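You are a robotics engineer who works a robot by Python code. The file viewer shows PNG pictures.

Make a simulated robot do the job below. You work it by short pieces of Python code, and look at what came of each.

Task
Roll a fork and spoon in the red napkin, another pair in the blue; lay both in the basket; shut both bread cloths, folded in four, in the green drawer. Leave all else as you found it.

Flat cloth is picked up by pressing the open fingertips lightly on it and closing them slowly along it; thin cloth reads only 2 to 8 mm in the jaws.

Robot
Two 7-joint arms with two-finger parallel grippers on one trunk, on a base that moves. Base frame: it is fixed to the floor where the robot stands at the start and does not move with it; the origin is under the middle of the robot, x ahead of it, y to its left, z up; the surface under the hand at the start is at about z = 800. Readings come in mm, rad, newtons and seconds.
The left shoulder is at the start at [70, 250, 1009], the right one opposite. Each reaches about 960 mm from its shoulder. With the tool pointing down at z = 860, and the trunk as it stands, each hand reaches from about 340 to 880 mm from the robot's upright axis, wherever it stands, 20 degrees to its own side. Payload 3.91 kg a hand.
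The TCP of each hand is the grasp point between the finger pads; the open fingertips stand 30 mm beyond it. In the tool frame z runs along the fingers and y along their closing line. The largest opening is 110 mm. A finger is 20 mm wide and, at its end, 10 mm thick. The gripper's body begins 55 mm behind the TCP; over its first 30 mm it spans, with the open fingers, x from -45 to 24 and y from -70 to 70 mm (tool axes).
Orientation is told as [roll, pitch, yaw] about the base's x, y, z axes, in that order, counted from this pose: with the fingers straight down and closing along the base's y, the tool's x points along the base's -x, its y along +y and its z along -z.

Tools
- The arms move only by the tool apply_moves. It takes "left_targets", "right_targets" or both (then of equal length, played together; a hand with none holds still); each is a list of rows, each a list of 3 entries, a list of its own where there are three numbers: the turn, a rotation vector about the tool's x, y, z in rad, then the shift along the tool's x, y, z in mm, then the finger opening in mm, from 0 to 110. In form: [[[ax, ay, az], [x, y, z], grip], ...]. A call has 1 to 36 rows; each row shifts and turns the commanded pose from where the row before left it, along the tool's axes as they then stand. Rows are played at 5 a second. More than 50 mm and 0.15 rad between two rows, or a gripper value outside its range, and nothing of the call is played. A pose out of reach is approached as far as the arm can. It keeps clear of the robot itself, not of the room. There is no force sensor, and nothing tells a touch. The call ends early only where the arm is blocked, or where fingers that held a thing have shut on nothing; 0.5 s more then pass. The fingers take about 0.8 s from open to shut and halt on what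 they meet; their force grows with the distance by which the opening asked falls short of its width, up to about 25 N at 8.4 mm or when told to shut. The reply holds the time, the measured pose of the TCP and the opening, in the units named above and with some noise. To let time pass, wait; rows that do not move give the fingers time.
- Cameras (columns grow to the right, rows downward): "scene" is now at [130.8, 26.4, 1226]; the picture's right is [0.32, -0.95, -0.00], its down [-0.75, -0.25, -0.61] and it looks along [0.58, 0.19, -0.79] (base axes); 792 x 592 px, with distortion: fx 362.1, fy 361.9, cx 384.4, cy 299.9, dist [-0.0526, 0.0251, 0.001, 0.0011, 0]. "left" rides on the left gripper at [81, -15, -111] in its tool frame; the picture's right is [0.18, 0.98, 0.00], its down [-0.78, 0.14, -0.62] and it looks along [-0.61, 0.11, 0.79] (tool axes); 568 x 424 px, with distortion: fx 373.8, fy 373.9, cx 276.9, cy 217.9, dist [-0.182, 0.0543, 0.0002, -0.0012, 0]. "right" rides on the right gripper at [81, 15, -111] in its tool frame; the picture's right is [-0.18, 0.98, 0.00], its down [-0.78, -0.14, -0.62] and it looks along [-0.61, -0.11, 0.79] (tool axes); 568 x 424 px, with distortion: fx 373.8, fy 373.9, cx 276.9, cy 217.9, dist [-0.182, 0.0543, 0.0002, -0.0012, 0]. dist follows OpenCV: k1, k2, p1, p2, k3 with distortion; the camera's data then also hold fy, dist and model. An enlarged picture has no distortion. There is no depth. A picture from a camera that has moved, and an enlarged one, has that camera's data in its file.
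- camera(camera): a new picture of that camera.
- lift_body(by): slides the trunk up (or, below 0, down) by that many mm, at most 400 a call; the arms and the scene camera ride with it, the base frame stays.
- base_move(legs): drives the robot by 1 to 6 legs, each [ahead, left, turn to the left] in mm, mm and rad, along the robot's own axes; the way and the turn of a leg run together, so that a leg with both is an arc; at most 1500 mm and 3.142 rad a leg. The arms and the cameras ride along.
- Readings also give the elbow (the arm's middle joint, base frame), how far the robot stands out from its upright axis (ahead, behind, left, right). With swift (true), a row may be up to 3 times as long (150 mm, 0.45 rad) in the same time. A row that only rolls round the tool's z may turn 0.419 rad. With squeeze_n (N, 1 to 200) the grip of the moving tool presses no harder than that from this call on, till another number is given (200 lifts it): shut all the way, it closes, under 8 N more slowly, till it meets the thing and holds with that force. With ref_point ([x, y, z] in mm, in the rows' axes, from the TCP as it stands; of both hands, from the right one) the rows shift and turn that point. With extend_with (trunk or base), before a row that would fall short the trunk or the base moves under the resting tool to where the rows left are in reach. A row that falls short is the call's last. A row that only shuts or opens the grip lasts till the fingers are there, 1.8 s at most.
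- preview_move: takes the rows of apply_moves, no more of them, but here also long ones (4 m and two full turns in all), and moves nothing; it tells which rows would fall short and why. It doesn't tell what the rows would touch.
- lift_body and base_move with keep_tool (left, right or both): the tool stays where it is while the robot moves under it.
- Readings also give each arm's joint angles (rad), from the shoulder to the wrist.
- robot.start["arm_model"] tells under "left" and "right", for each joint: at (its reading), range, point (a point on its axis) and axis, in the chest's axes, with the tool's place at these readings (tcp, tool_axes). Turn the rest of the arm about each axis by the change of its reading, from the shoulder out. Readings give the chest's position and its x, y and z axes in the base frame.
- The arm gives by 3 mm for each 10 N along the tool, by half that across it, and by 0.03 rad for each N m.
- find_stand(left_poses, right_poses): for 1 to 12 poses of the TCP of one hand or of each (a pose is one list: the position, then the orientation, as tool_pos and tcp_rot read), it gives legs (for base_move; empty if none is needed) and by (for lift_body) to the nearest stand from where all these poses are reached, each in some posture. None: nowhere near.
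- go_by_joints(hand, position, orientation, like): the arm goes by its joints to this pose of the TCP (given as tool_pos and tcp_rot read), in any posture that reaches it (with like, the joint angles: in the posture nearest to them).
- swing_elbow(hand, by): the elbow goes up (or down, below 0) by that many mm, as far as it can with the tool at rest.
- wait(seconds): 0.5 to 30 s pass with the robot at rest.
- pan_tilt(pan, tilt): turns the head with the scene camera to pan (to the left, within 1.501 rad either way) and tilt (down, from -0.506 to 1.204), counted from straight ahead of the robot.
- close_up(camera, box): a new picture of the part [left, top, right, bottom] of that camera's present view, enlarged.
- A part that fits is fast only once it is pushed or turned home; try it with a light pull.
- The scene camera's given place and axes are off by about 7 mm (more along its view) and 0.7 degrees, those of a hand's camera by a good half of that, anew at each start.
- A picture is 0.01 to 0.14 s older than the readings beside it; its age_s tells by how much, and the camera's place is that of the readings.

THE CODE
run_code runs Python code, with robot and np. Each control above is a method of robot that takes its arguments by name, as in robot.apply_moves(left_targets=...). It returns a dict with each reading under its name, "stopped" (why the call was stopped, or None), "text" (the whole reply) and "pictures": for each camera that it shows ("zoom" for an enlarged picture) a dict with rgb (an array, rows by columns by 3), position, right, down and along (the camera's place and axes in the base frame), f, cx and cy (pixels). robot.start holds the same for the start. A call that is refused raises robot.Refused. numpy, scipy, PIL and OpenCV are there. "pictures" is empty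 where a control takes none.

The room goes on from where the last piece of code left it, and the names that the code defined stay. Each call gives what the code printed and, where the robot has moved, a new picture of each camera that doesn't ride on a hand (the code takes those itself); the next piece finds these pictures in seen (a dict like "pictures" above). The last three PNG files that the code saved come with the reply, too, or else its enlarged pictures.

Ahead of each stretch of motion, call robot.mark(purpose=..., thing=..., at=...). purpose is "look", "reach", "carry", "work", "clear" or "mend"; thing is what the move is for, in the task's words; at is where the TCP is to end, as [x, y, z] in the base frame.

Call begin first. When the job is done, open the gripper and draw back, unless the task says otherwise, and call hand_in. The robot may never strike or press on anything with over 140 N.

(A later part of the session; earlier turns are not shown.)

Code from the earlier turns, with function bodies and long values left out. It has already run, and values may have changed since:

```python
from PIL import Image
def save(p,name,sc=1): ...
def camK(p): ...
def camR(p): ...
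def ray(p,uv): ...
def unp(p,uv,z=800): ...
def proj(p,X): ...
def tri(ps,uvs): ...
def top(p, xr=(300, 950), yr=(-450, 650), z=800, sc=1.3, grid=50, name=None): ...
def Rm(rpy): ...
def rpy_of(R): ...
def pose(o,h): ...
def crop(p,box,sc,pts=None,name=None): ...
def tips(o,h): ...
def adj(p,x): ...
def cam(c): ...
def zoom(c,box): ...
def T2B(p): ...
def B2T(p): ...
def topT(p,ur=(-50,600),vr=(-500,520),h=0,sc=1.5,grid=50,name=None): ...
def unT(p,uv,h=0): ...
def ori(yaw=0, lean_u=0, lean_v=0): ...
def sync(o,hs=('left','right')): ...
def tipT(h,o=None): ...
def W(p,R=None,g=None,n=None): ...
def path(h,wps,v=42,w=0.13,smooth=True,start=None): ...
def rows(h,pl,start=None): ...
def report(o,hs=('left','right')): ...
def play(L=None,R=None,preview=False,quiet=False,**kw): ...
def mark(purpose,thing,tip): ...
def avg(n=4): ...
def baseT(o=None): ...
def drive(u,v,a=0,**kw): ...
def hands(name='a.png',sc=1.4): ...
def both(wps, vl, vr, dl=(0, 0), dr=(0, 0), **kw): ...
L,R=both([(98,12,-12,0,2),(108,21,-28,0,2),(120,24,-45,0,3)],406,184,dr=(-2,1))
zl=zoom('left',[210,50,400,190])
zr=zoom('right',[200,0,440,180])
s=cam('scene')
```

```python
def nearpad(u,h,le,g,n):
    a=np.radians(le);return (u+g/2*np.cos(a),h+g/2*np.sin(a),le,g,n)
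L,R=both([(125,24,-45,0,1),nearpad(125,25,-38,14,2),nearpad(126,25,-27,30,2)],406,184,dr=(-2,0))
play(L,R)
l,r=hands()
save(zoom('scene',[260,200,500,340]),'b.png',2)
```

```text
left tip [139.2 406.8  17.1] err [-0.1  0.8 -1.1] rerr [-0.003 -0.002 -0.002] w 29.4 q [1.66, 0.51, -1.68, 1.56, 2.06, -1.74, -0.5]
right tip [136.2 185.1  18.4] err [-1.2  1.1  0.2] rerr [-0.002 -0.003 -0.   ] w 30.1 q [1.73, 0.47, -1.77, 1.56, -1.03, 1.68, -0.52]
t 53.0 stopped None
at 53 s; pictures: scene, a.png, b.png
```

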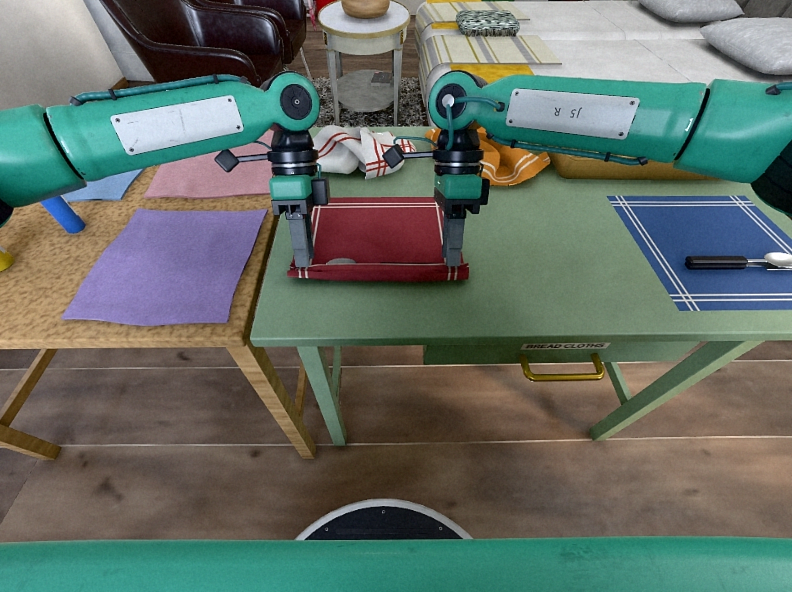

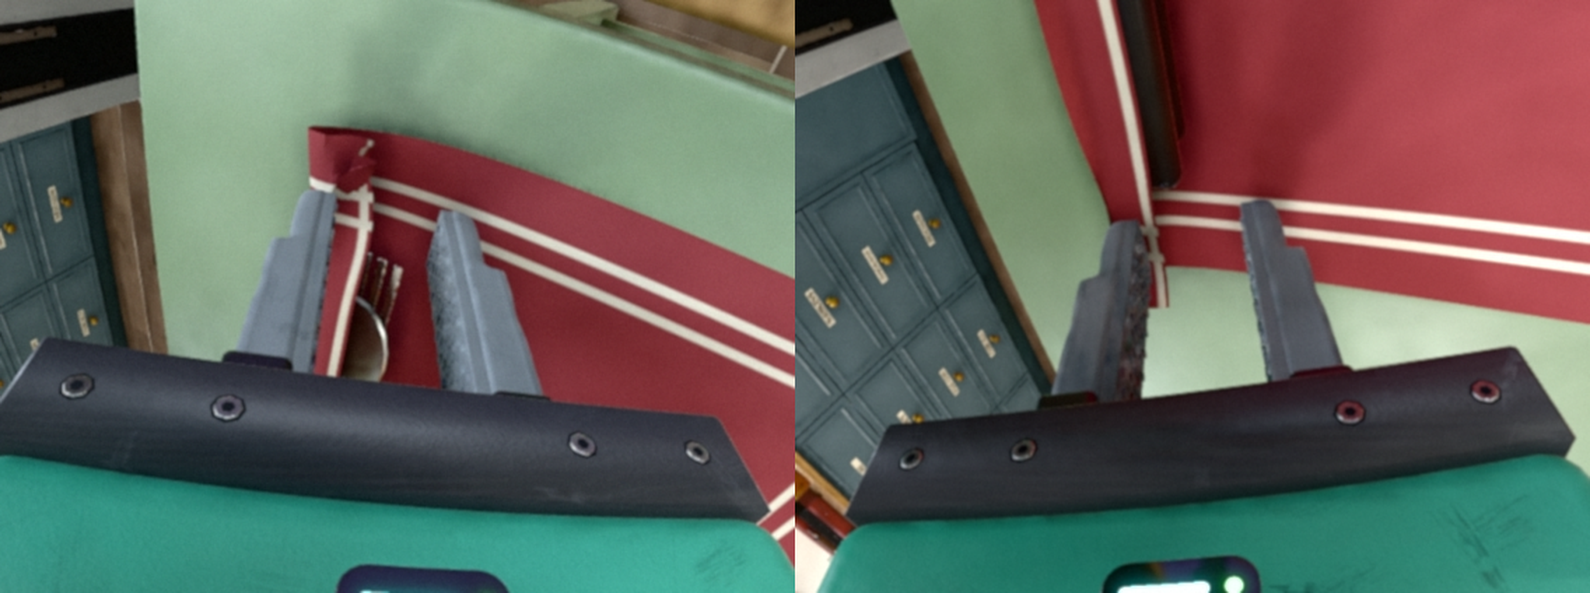

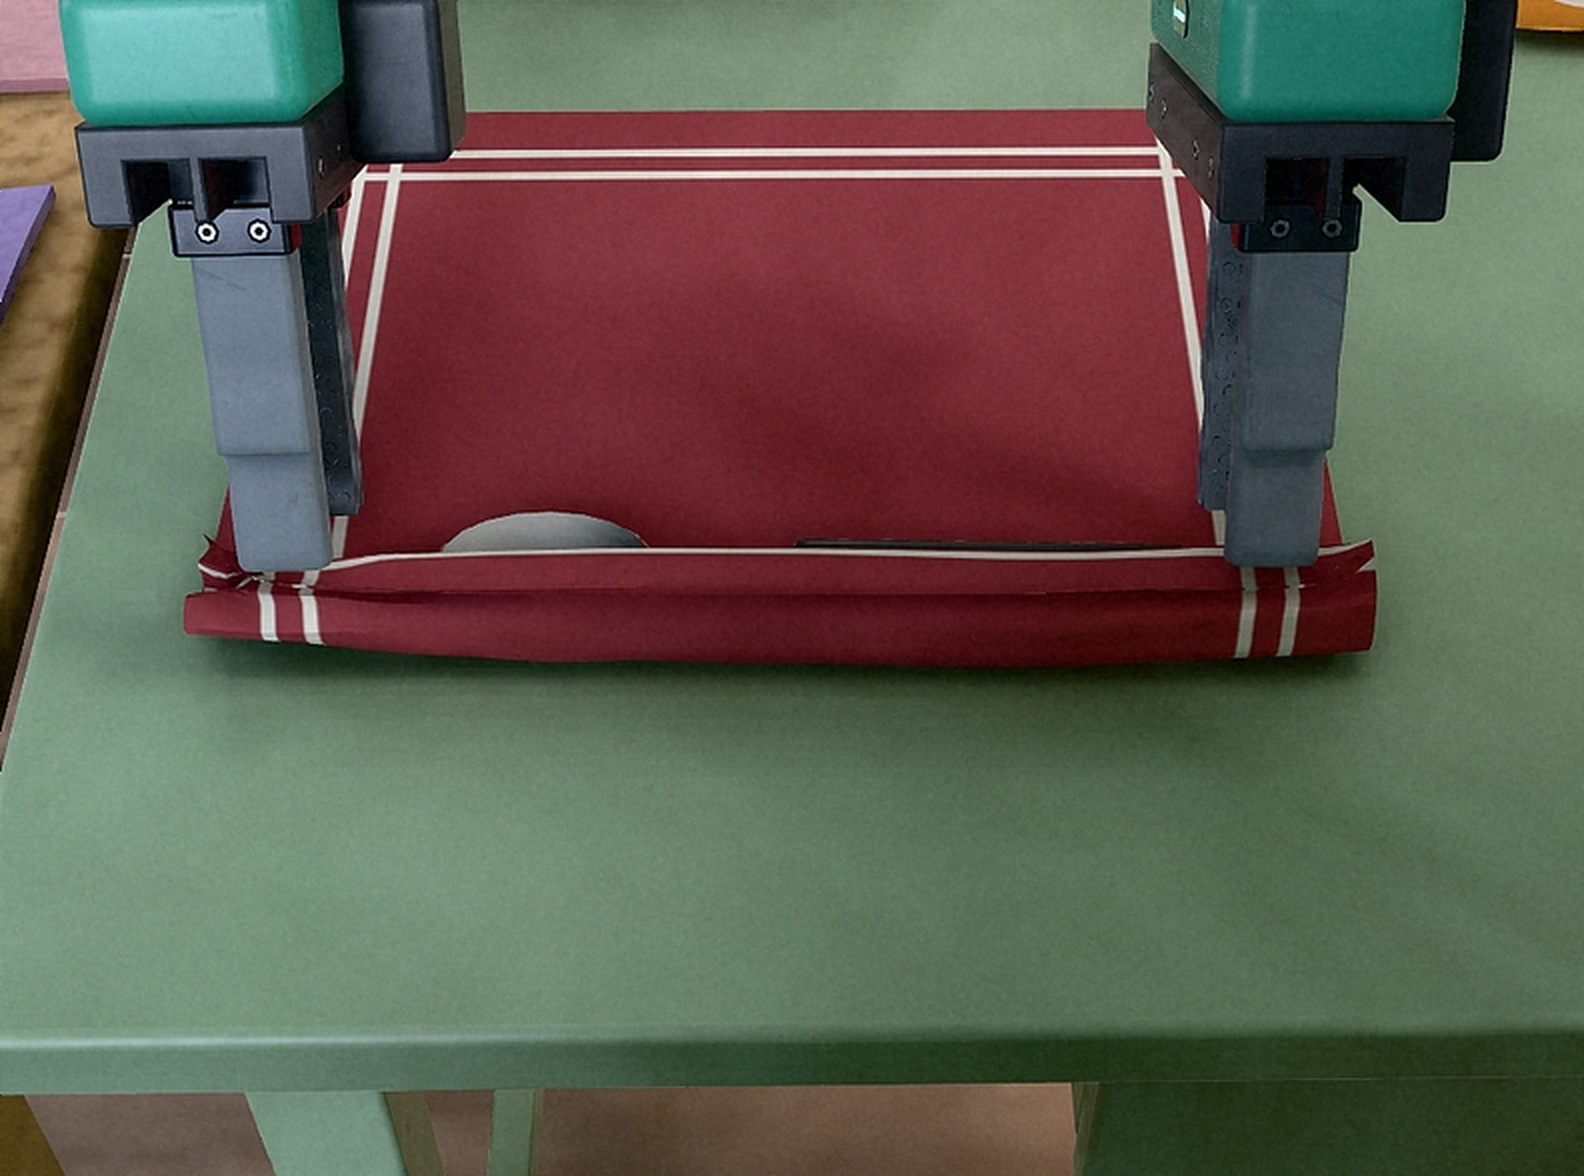

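```python
zl=zoom('left',[180,60,340,180]);zr=zoom('right',[160,90,340,225])
save(np.hstack([zl['rgb'][:415],zr['rgb'][:415]]),'a.png',1.4)
save(zoom('scene',[275,235,355,295]),'b.png',1.3);save(zoom('scene',[410,235,490,295]),'c.png',1.3)
```

```text
at 53 s; pictures: a.png, b.png, c.png
```

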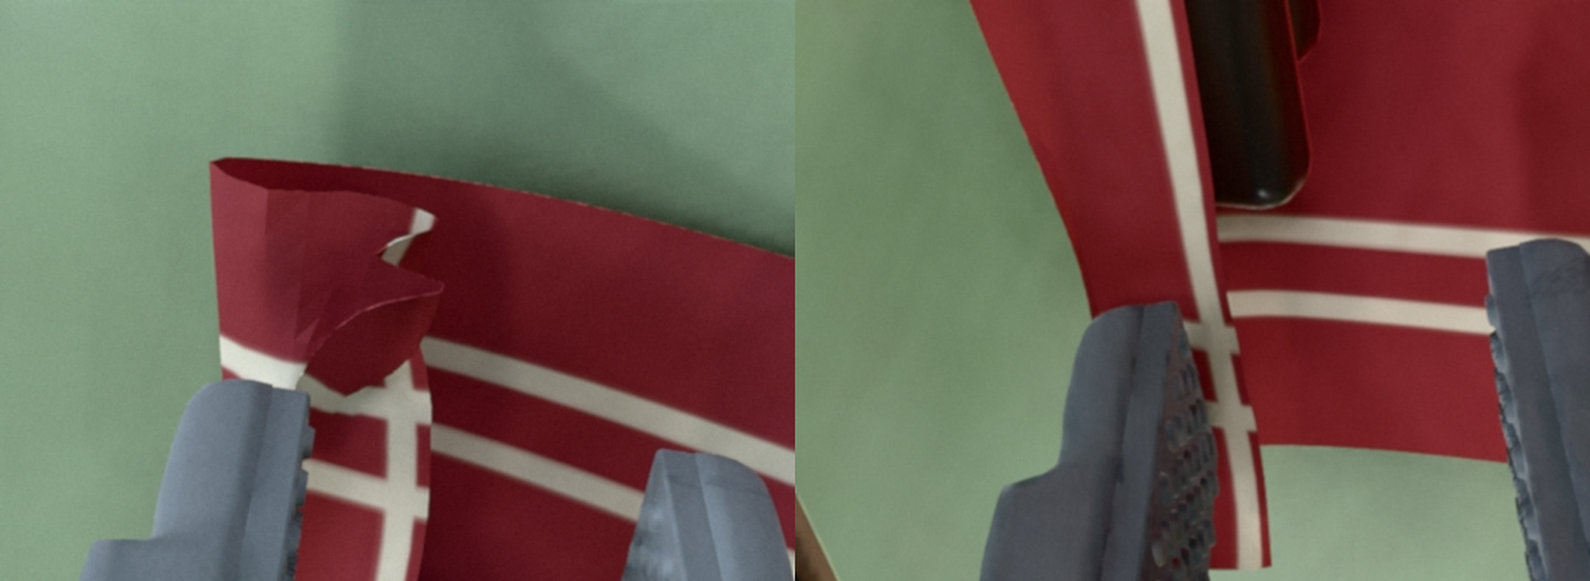

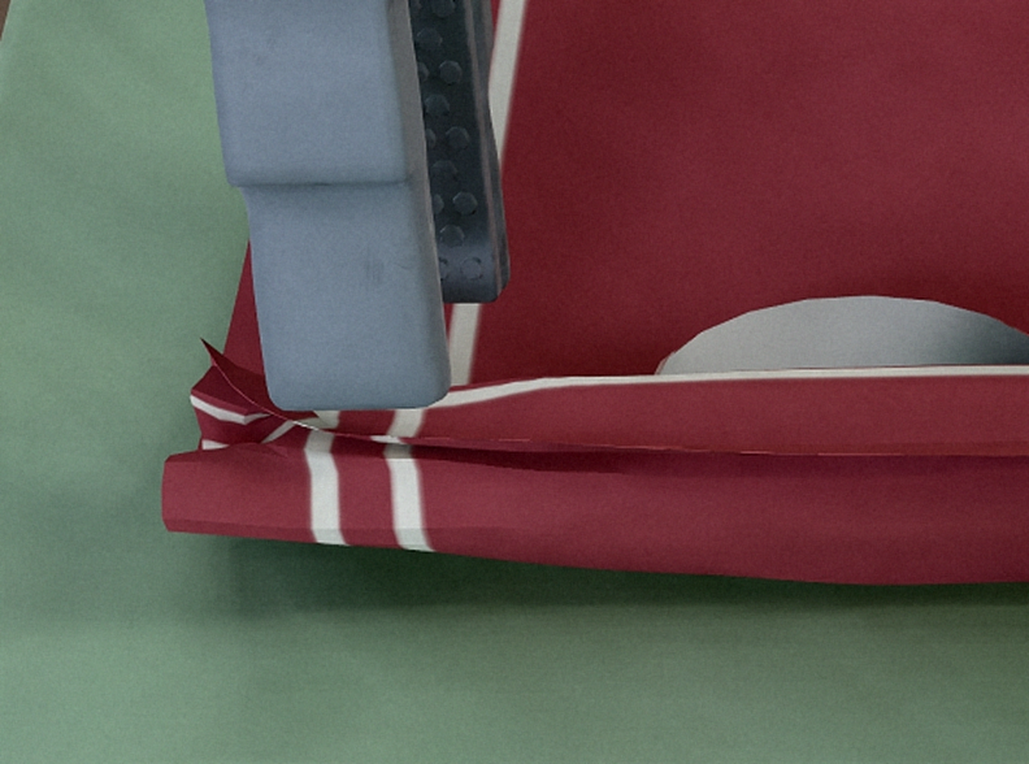

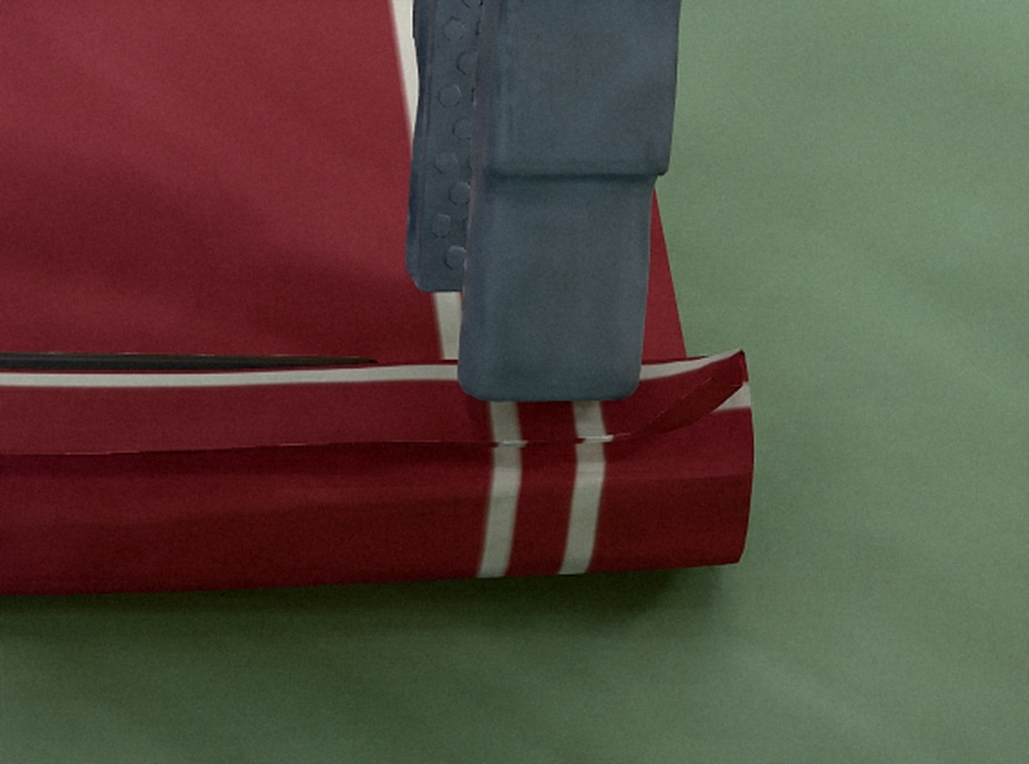

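```python
L,R=both([nearpad(130,20,-20,30,1),nearpad(150,18,-10,30,2),(200,36,0,34,2),(318,34,0,34,4)],406,184,dr=(-2,1))
mark('reach','red napkin',[318,406,-2])
play(L,R)
l=cam('left');r=cam('right')
a=topT(l,ur=(220,400),vr=(290,500),h=0,sc=3.5,grid=10);b=topT(r,ur=(220,400),vr=(80,290),h=0,sc=3.5,grid=10)
Image.fromarray(np.hstack([a,b])).save('a.png')
save(zoom('scene',[260,180,500,320]),'b.png',2)
```

```text
left tip [318.6 407.2  33. ] err [ 0.6  1.2 -1. ] rerr [ 0.002  0.    -0.003] w 33.6 q [1.72, 0.38, -1.7, 1.23, 1.72, -1.55, -0.73]
right tip [316.  185.7  34.6] err [ 0.   1.7 -0.4] rerr [-0.005 -0.003 -0.002] w 33.3 q [1.77, 0.34, -1.78, 1.21, -1.35, 1.5, -0.73]
t 56.1 stopped None
at 56 s; pictures: scene, a.png, b.png
```

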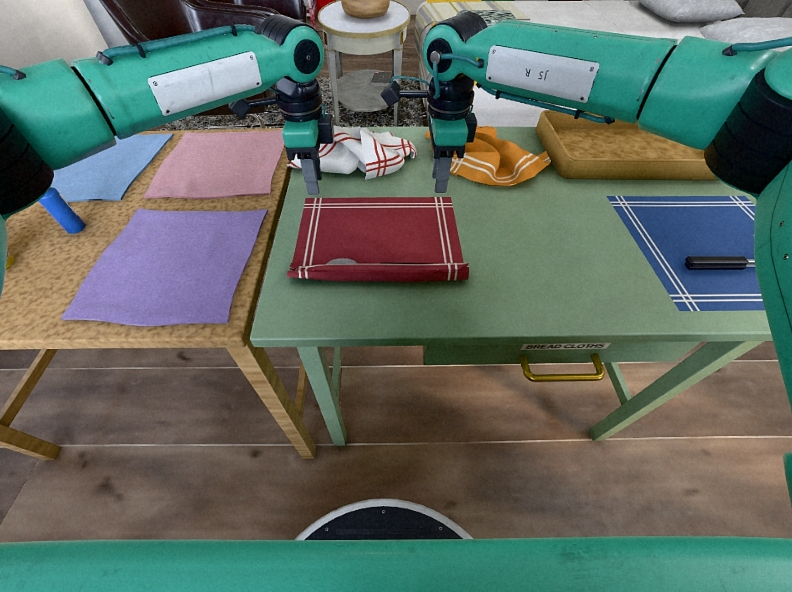

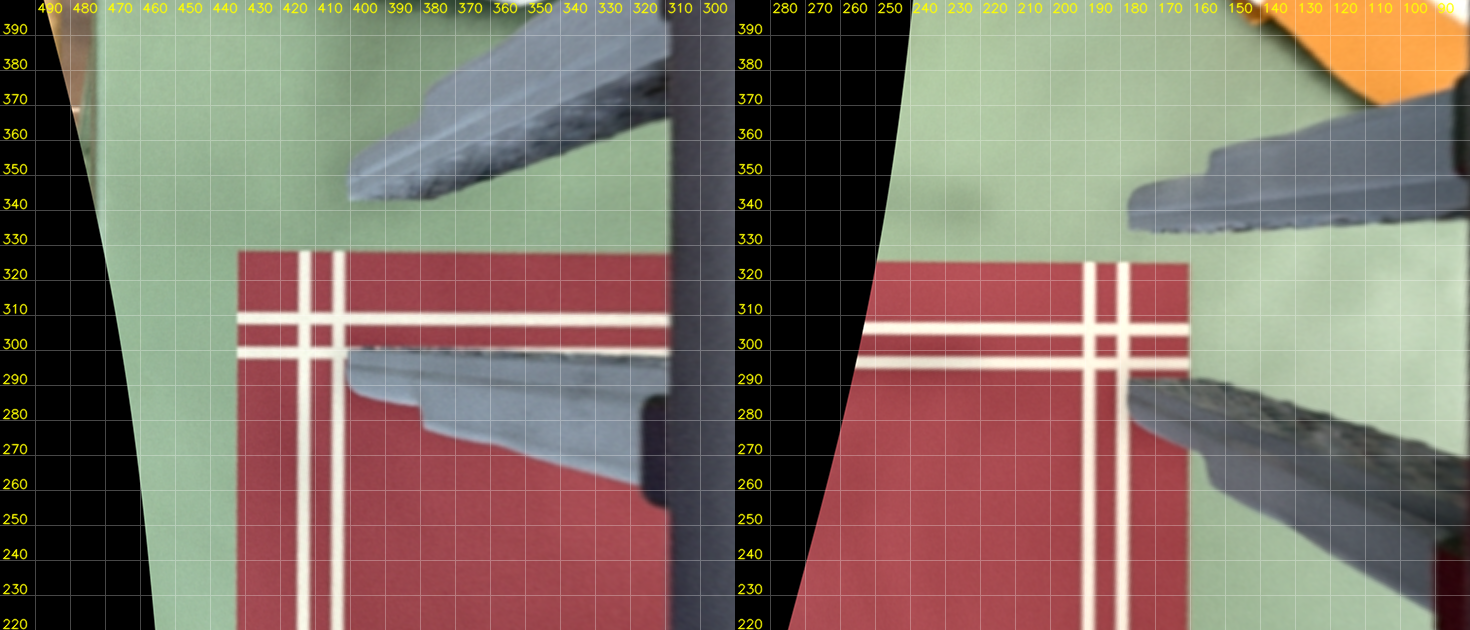

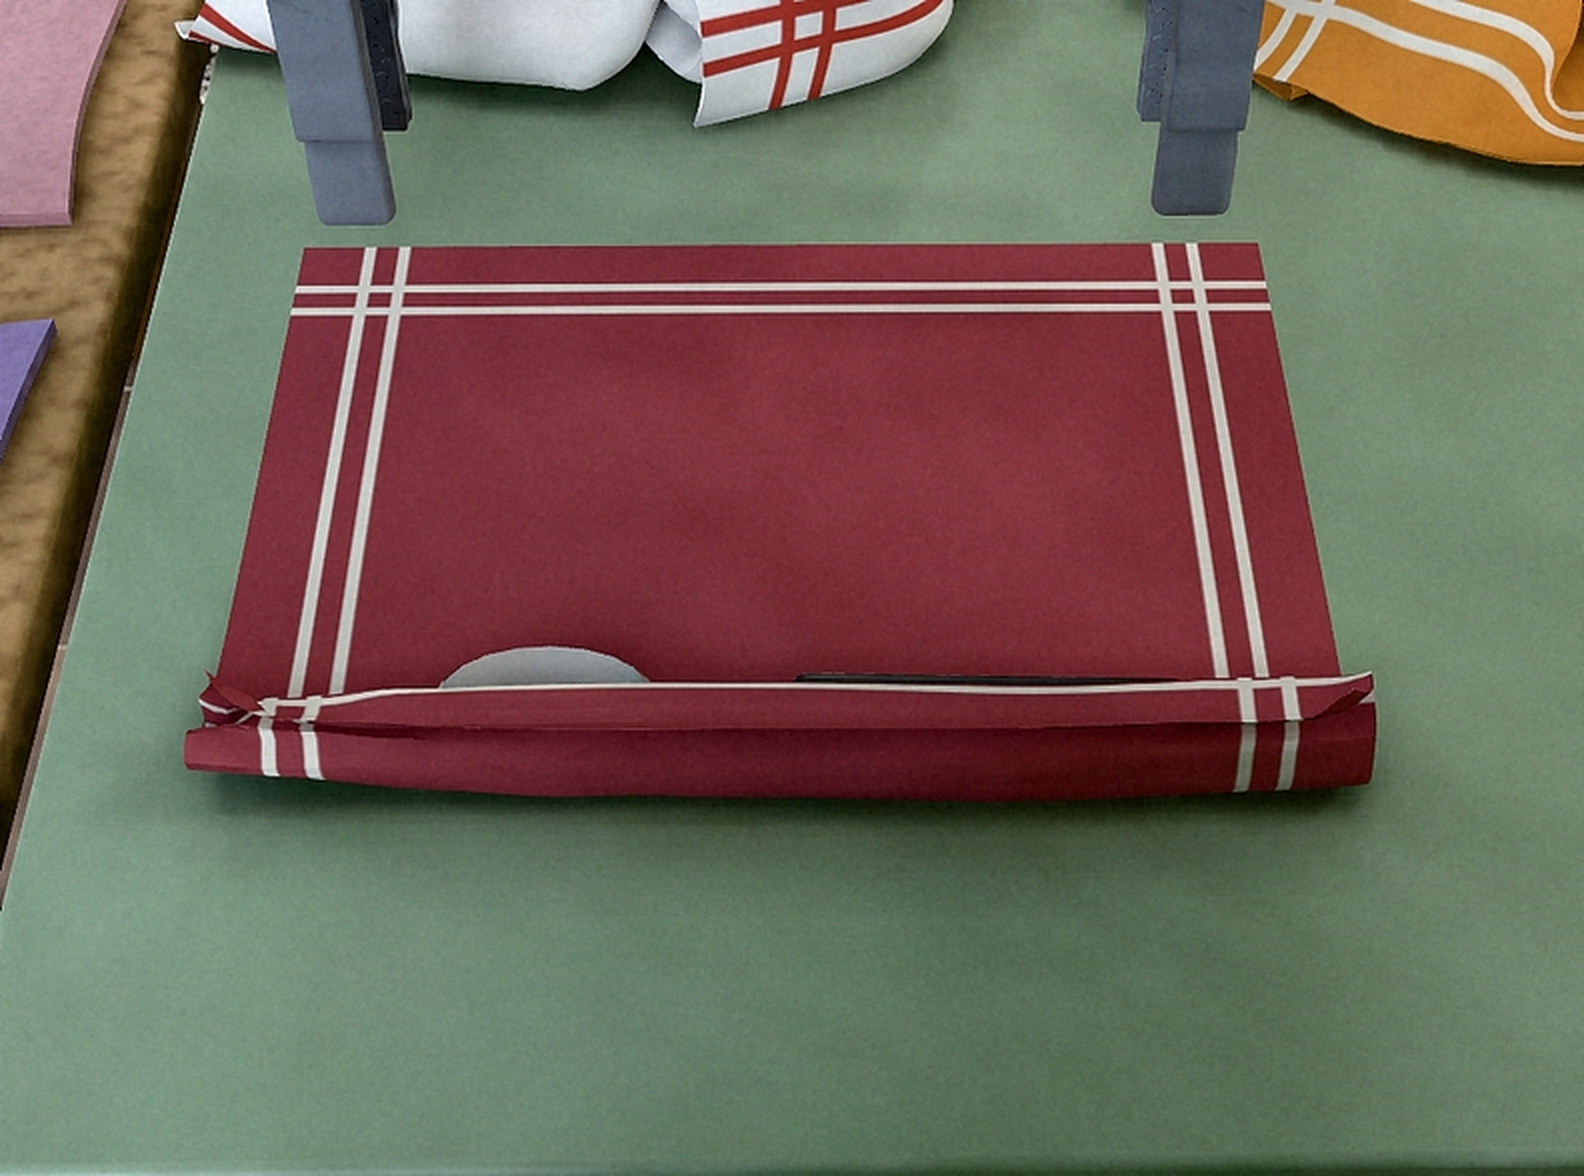

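```python
L=path('left',[W([314,398,10],ori(-90),30,2),W([314,398,2],None,30,1),W([314,398,-2],None,30,1)])
R=path('right',[W([311.5,192,10],ori(-90),30,2),W([311.5,192,3],None,30,1),W([311.5,192,-1],None,30,1)])
play(L,R)
l,r=hands()
```

```text
left tip [3.136e+02 3.988e+02 3.000e-01] err [-0.4  0.8  2.3] rerr [ 0.     0.    -0.003] w 30.4 q [1.67, 0.37, -1.7, 1.24, 1.68, -1.51, -0.7]
right tip [311.1 193.4   0.4] err [-0.4  1.4  1.4] rerr [-0.005 -0.003 -0.002] w 30.1 q [1.72, 0.33, -1.8, 1.23, -1.38, 1.45, -0.71]
t 57.2 stopped None
at 57 s; pictures: scene, a.png
```

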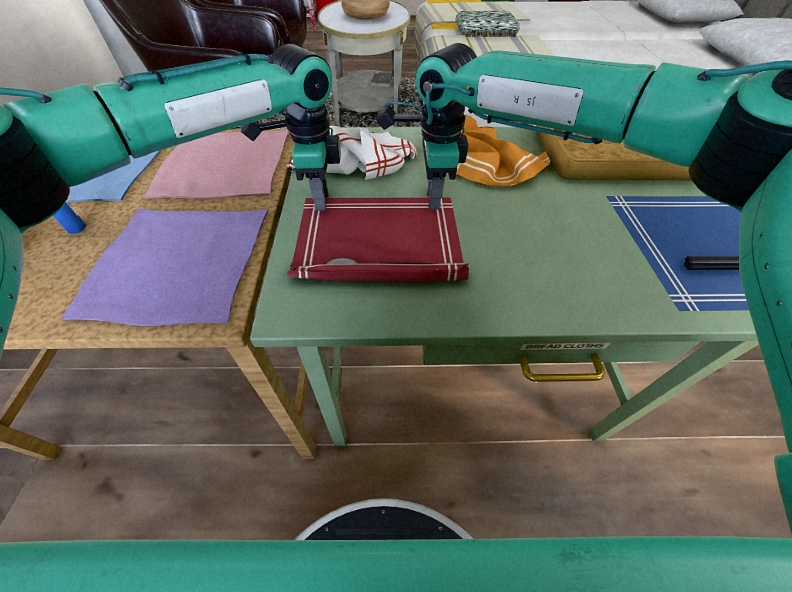

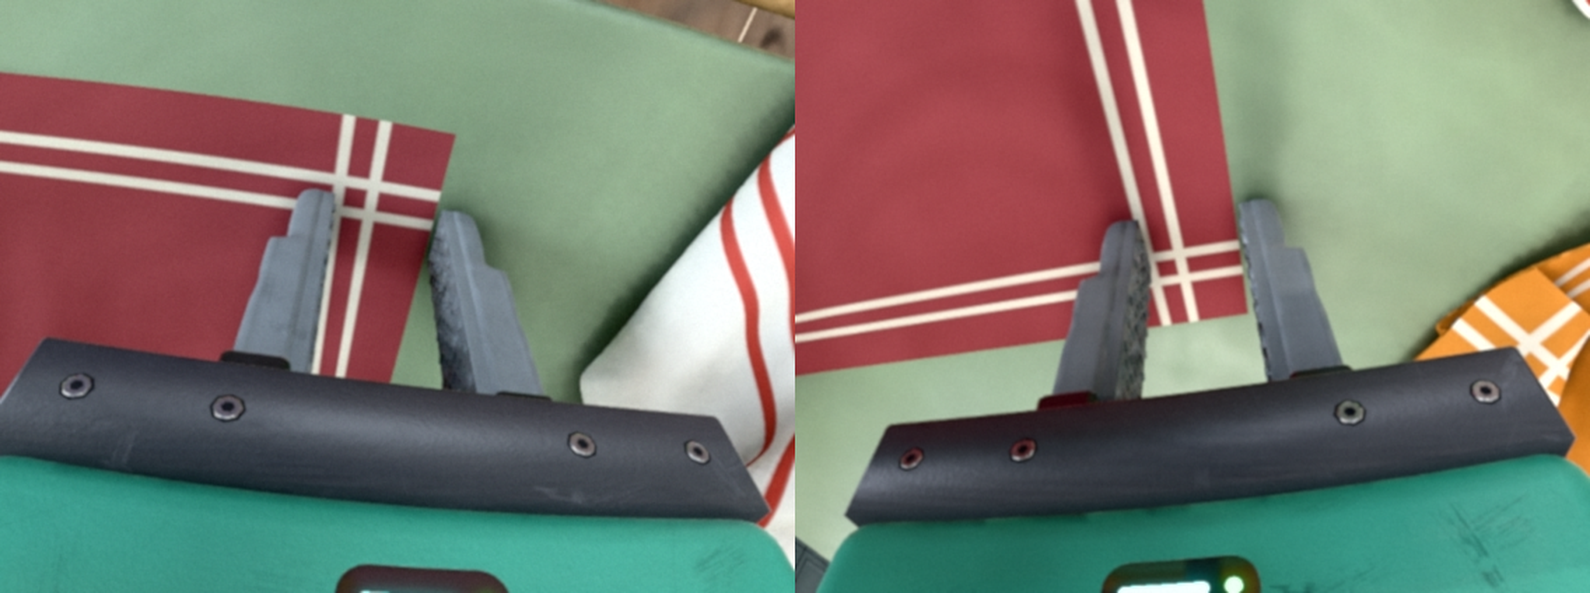

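```python
mark('work','red napkin',[299,398,0])
L=path('left',[W([301.5,398,-2],None,5,5),W([300,398,-1.5],None,0,1),W(None,None,0,1)])
R=path('right',[W([299,192,-1.4],None,5,5),W([297.5,192,-1],None,0,1),W(None,None,0,1)])
play(L,R)
l,r=hands()
wp=[(291,40,-8,0,2),(262,92,-12,0,2),(208,136,-8,0,2),(146,151,0,0,2),(88,140,9,0,2),(44,104,17,0,2),(22,56,23,0,2),(20,16,25,0,2)]
L,R=both(wp,398,192,dr=(-2,0))
play(L,R,preview=True)
```

```text
left tip [300.6 398.6   0.4] err [0.6 0.6 1.9] rerr [ 0.003  0.001 -0.   ] w 1.9 q [1.67, 0.39, -1.7, 1.3, 1.68, -1.51, -0.66]
right tip [297.6 193.9   0.3] err [0.1 1.9 1.3] rerr [-0.001  0.002 -0.001] w 1.6 q [1.73, 0.36, -1.8, 1.29, -1.38, 1.45, -0.67]
t 58.8 stopped None
16 rows {'left': (np.float64(36.0), np.float64(0.079)), 'right': (np.float64(36.0), np.float64(0.079))} every row is in reach
at 59 s; pictures: scene, a.png
```

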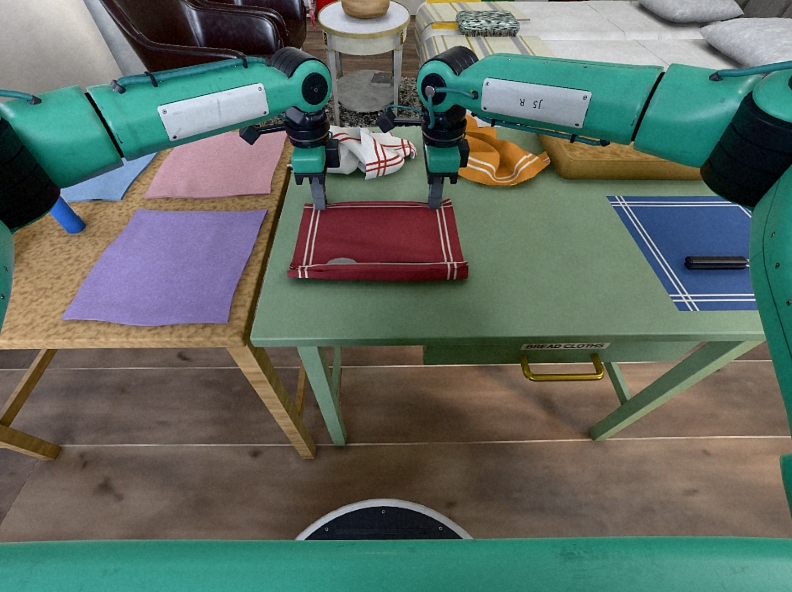

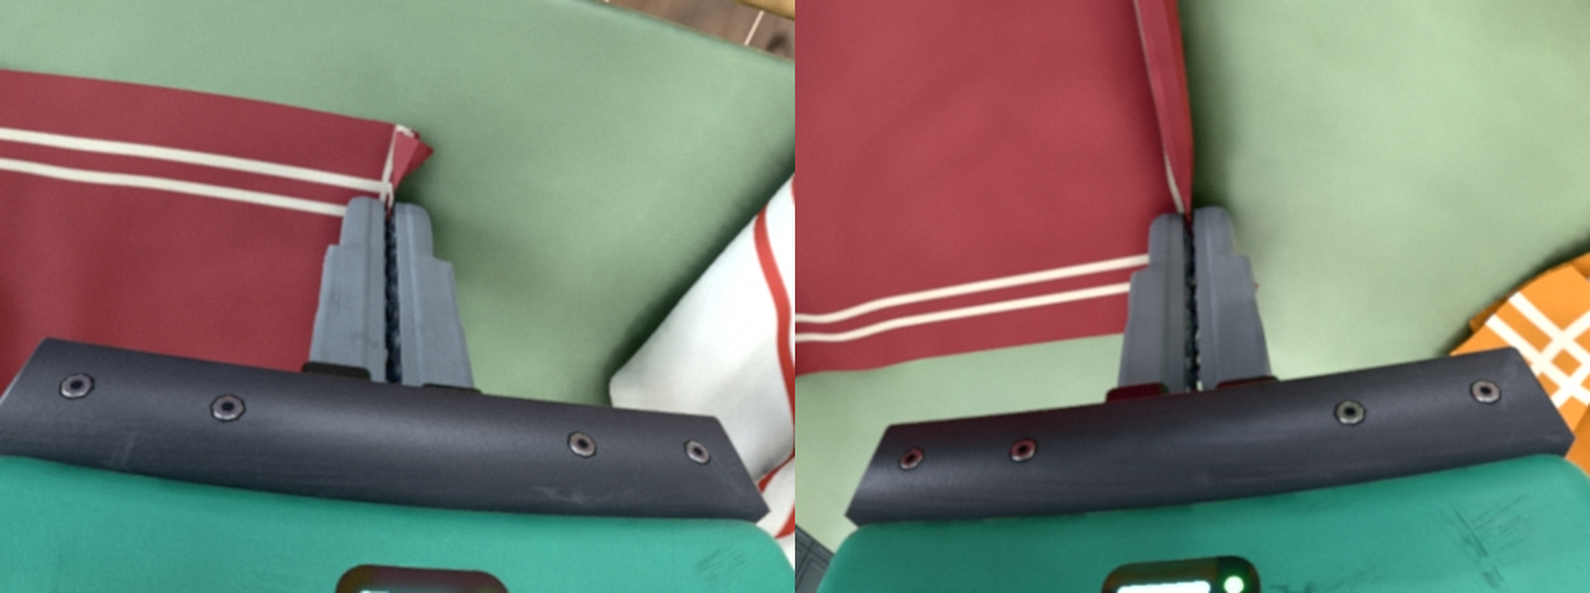

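```python
mark('work','red napkin',[12,398,18])
wp=[(292,40,-8,0,2),(263,93,-12,0,2),(208,138,-8,0,2),(146,153,0,0,2),(87,142,9,0,2),(41,106,17,0,2),(16,58,23,0,2),(12,18,25,0,2)]
L,R=both(wp,398,192,dr=(-2,0))
play(L,R)
l,r=hands()
save(zoom('scene',[240,220,520,380]),'b.png',2)
```

```text
left tip [ 11.9 399.3  17.7] err [-0.1  1.3 -0.3] rerr [-0.001  0.003 -0.004] w 1.9 q [1.83, 0.6, -1.78, 2.51, 1.24, -1.51, 0.37]
right tip [  9.3 193.2  18.2] err [-0.7  1.2  0.2] rerr [-0.004  0.005  0.006] w 1.6 q [1.95, 0.54, -1.87, 2.49, -1.87, 1.41, 0.4]
t 62.7 stopped None
at 64 s; pictures: scene, a.png, b.png
```

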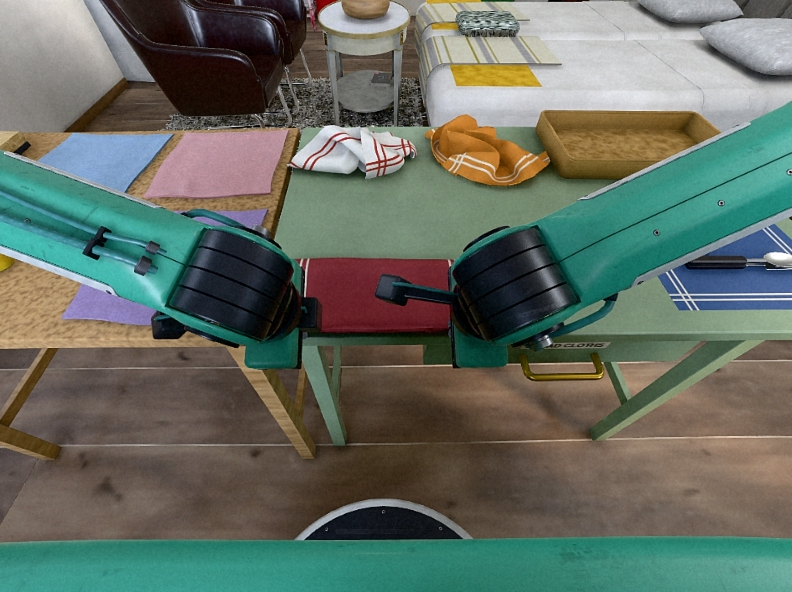

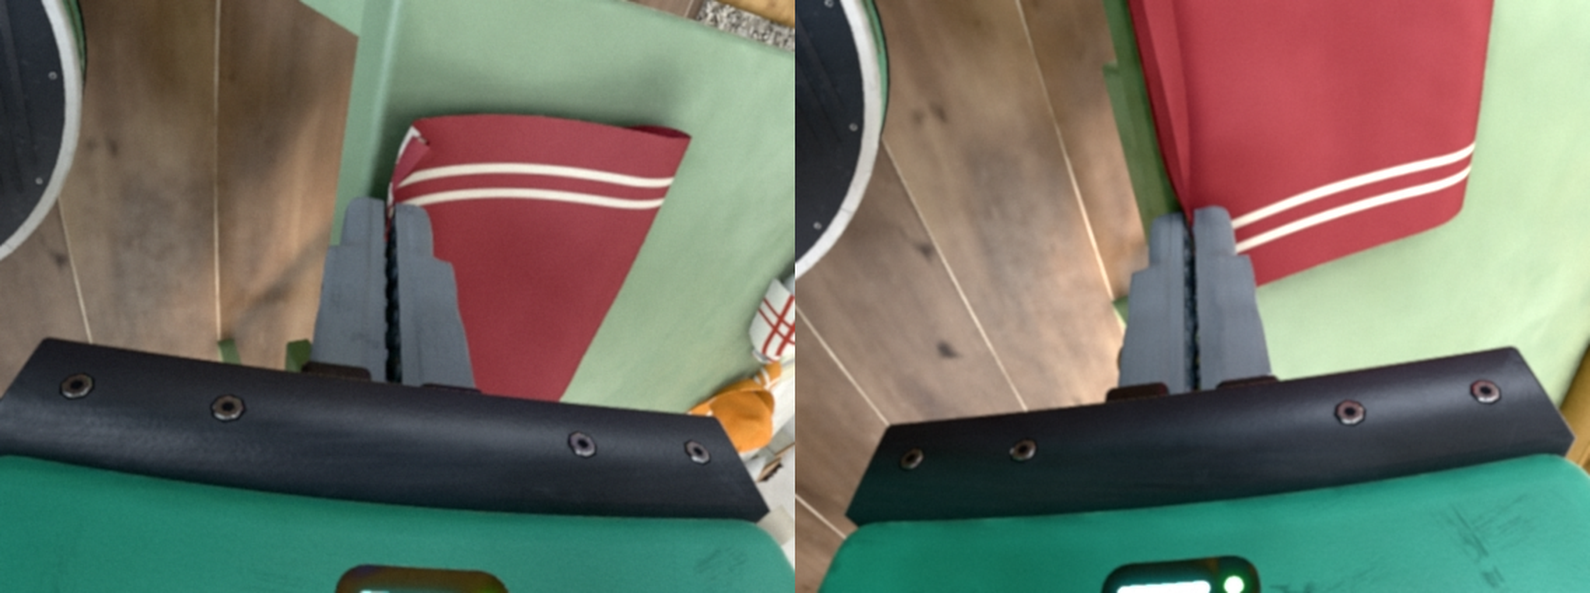

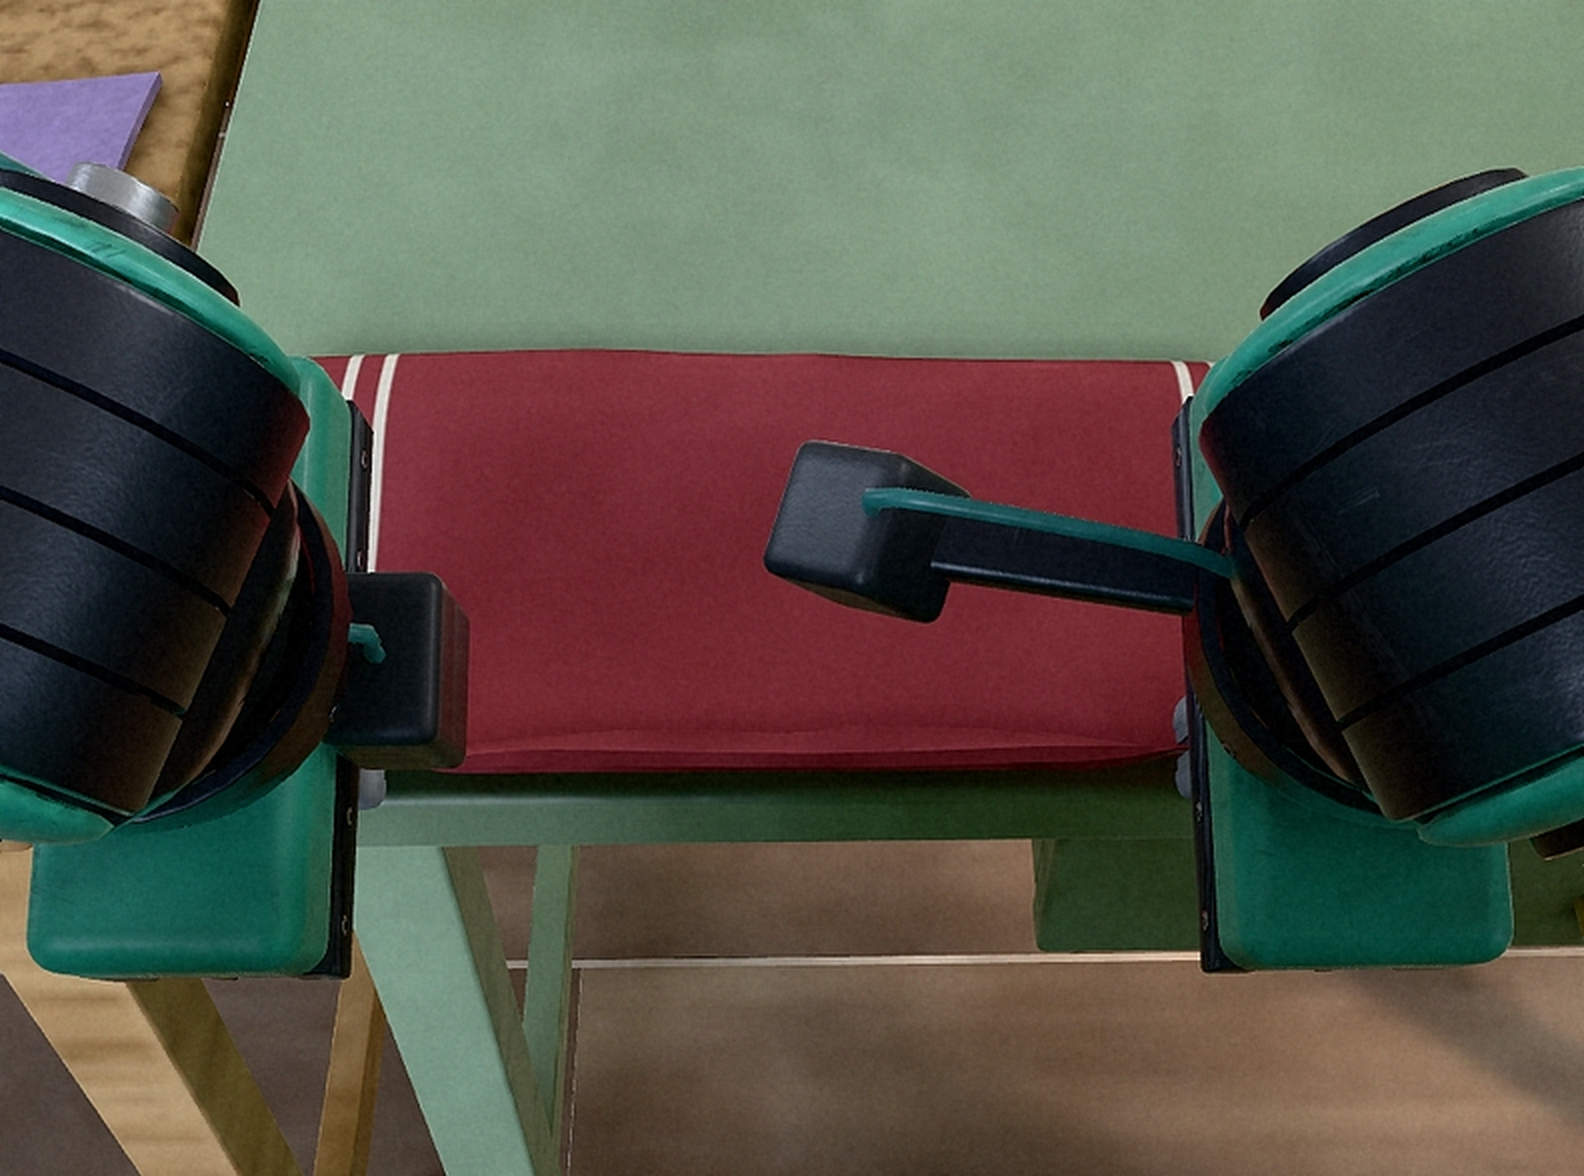

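```python
mark('clear','red napkin',[10,398,40])
L,R=both([(11,12,25,0,1),(9,12,25,18,2),(2,34,20,24,2)],398,192,dr=(-2,0))
play(L,R,quiet=True)
mark('reach','red napkin with fork and spoon',[127,281,3])
L=path('left',[W([60,350,56],ori(-90,10),40,3),W([127,281,48],ori(-90),56,3)])
R=path('right',[W([50,140,56],ori(-90,10),30,2),W([150,60,56],ori(-90),34,4)])
play(L,R)
l=cam('left');s=cam('scene')
a=topT(l,ur=(0,220),vr=(150,400),h=15,sc=3.2,grid=10);b=topT(s,ur=(-20,200),vr=(140,460),h=10,sc=3.2,grid=10)
Image.fromarray(np.hstack([a,b])).save('a.png')
save(zoom('scene',[260,220,500,360]),'b.png',2)
```

```text
left tip [126.8 282.4  48.1] err [-0.2  1.4  0.1] rerr [ 0.002 -0.004 -0.   ] w 55.4 q [1.78, 0.32, -1.65, 1.77, 1.75, -1.52, -0.13]
right tip [149.7  61.8  56. ] err [-0.3  1.8  0. ] rerr [-0.     0.002  0.003] w 33.6 q [1.93, 0.83, -1.84, 1.91, -1.35, 1.49, -0.55]
t 67.7 stopped None
at 68 s; pictures: scene, a.png, b.png
```

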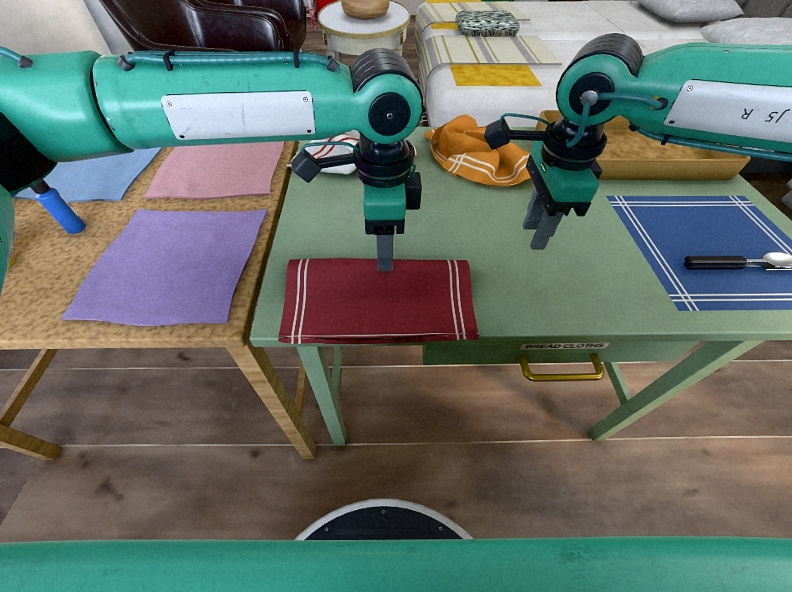

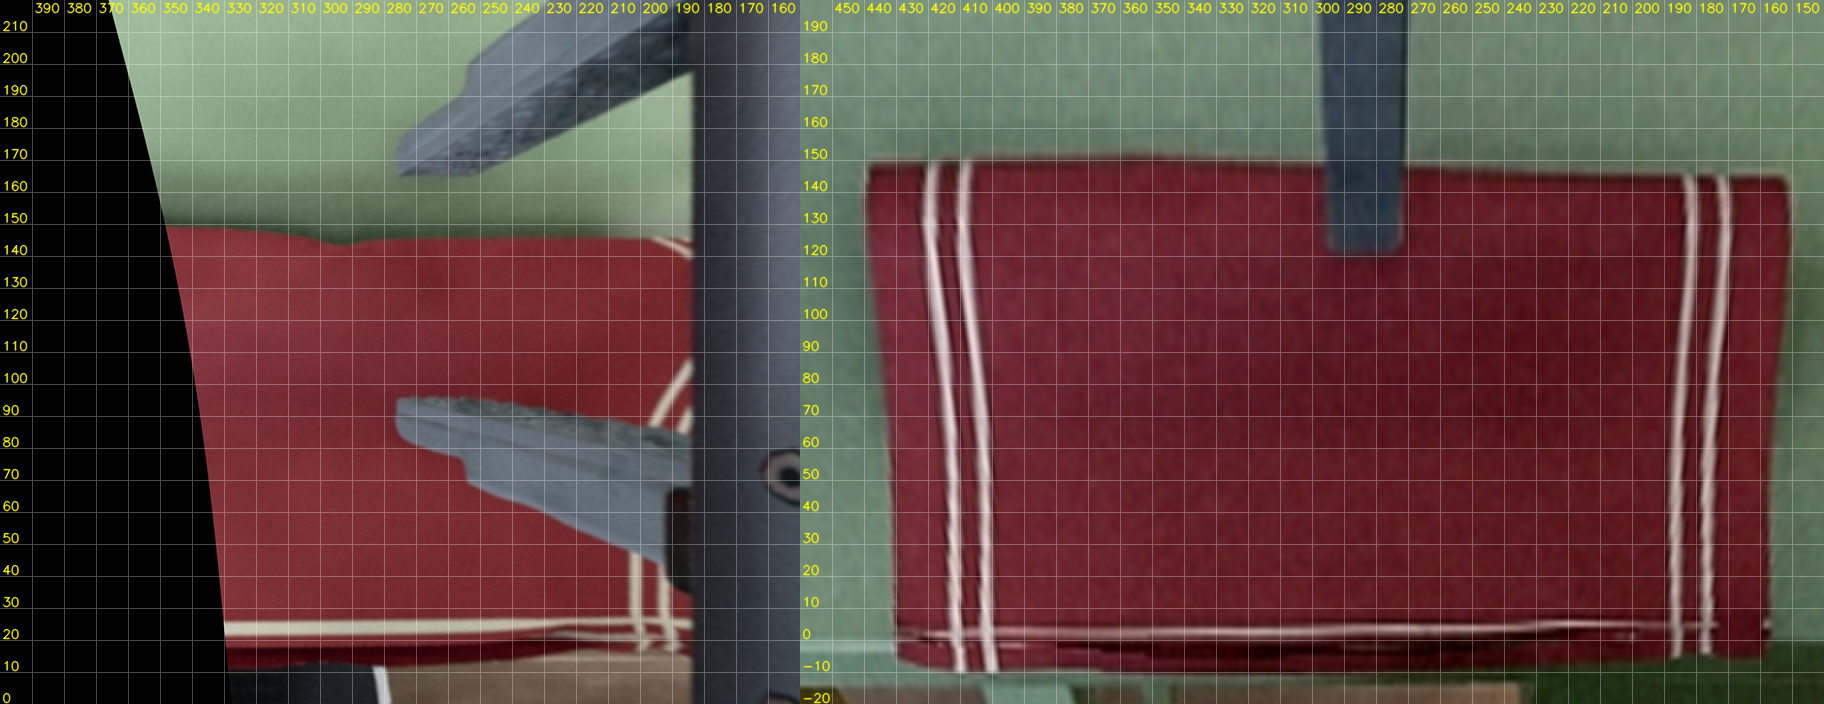

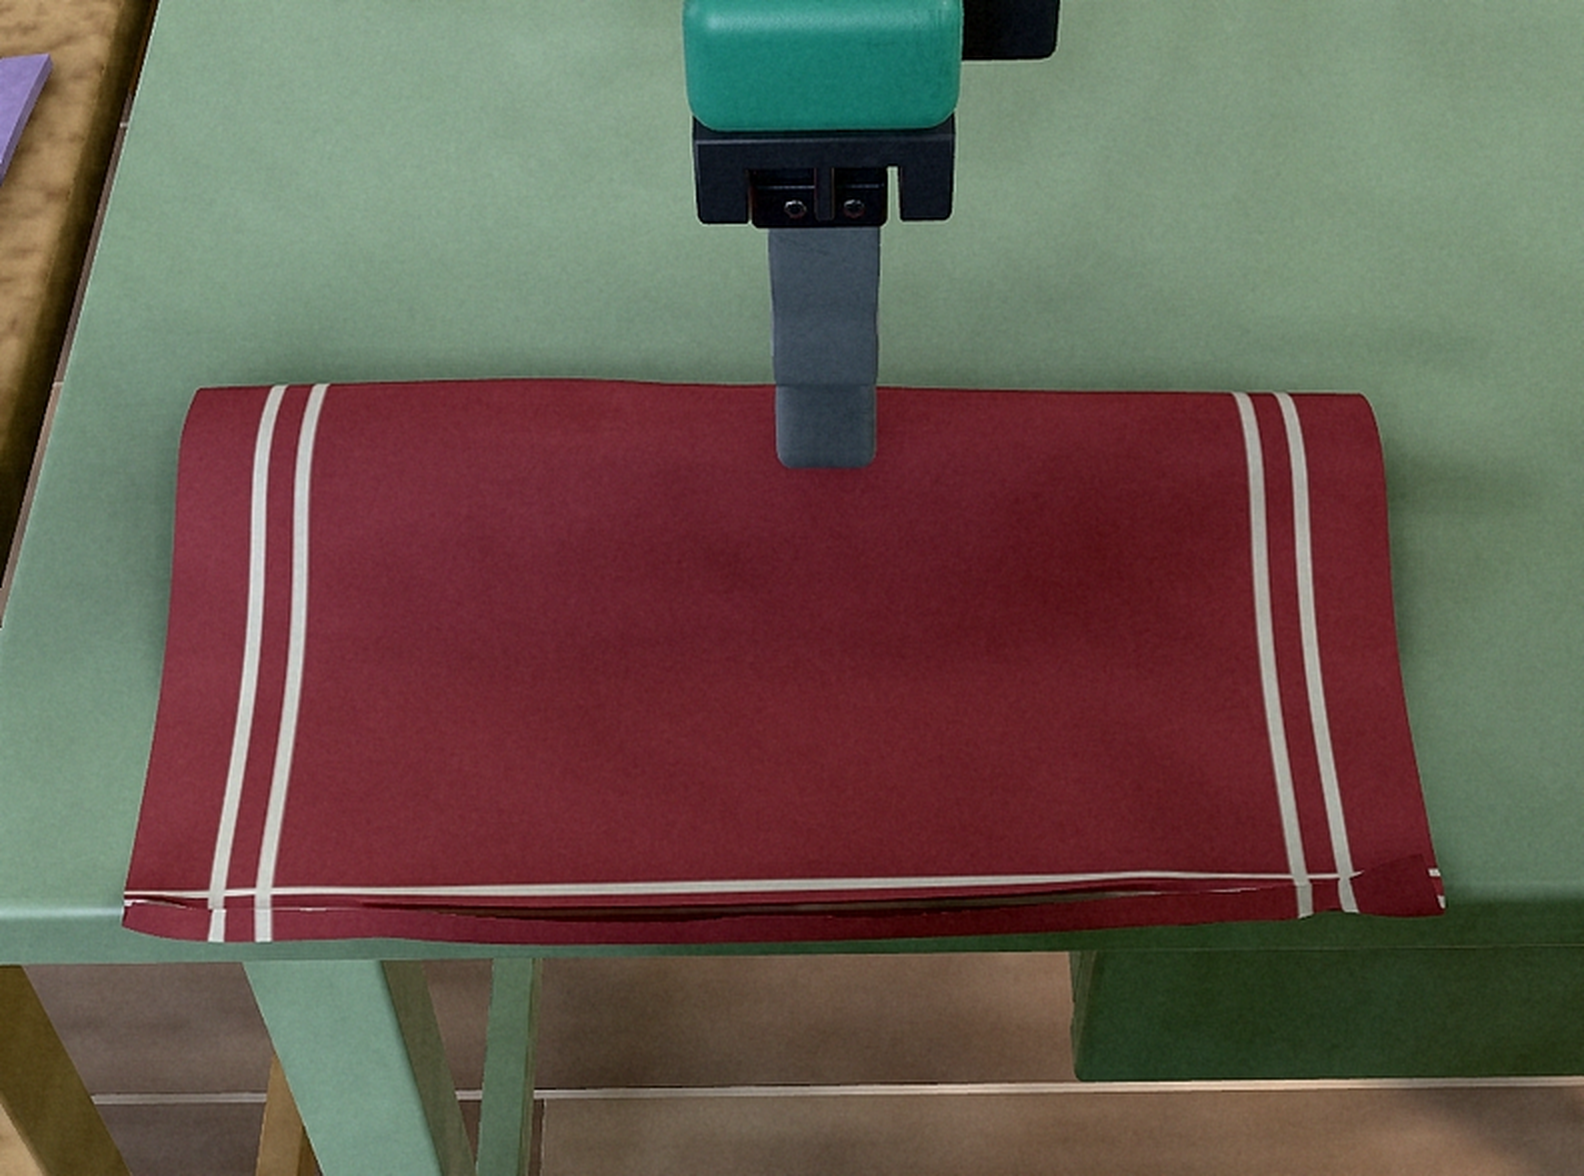

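```python
play(path('left',[W([126,280,20],None,56,2),W([126.5,280,2.5],None,54,3)]))
l1=cam('left')
o=play(path('left',[W([128,280,2.5],None,32,3),W(None,None,0,1)]),squeeze_n=14)
l=cam('left');save(np.hstack([l1['rgb'],l['rgb']]),'a.png',1.4)
save(zoom('scene',[260,220,500,360]),'b.png',2)
```

```text
left tip [126.1 281.1   1.7] err [-0.4  1.1 -0.8] rerr [ 0.002 -0.004 -0.   ] w 55.4 q [1.72, 0.31, -1.7, 1.78, 1.69, -1.46, -0.11]
t 69.0 stopped None
left tip [127.9 281.9   2. ] err [-0.1  1.9 -0.5] rerr [ 0.001  0.006 -0.   ] w 18.2 q [1.72, 0.31, -1.7, 1.77, 1.69, -1.46, -0.12]
t 71.8 stopped None
at 72 s; pictures: scene, a.png, b.png
```

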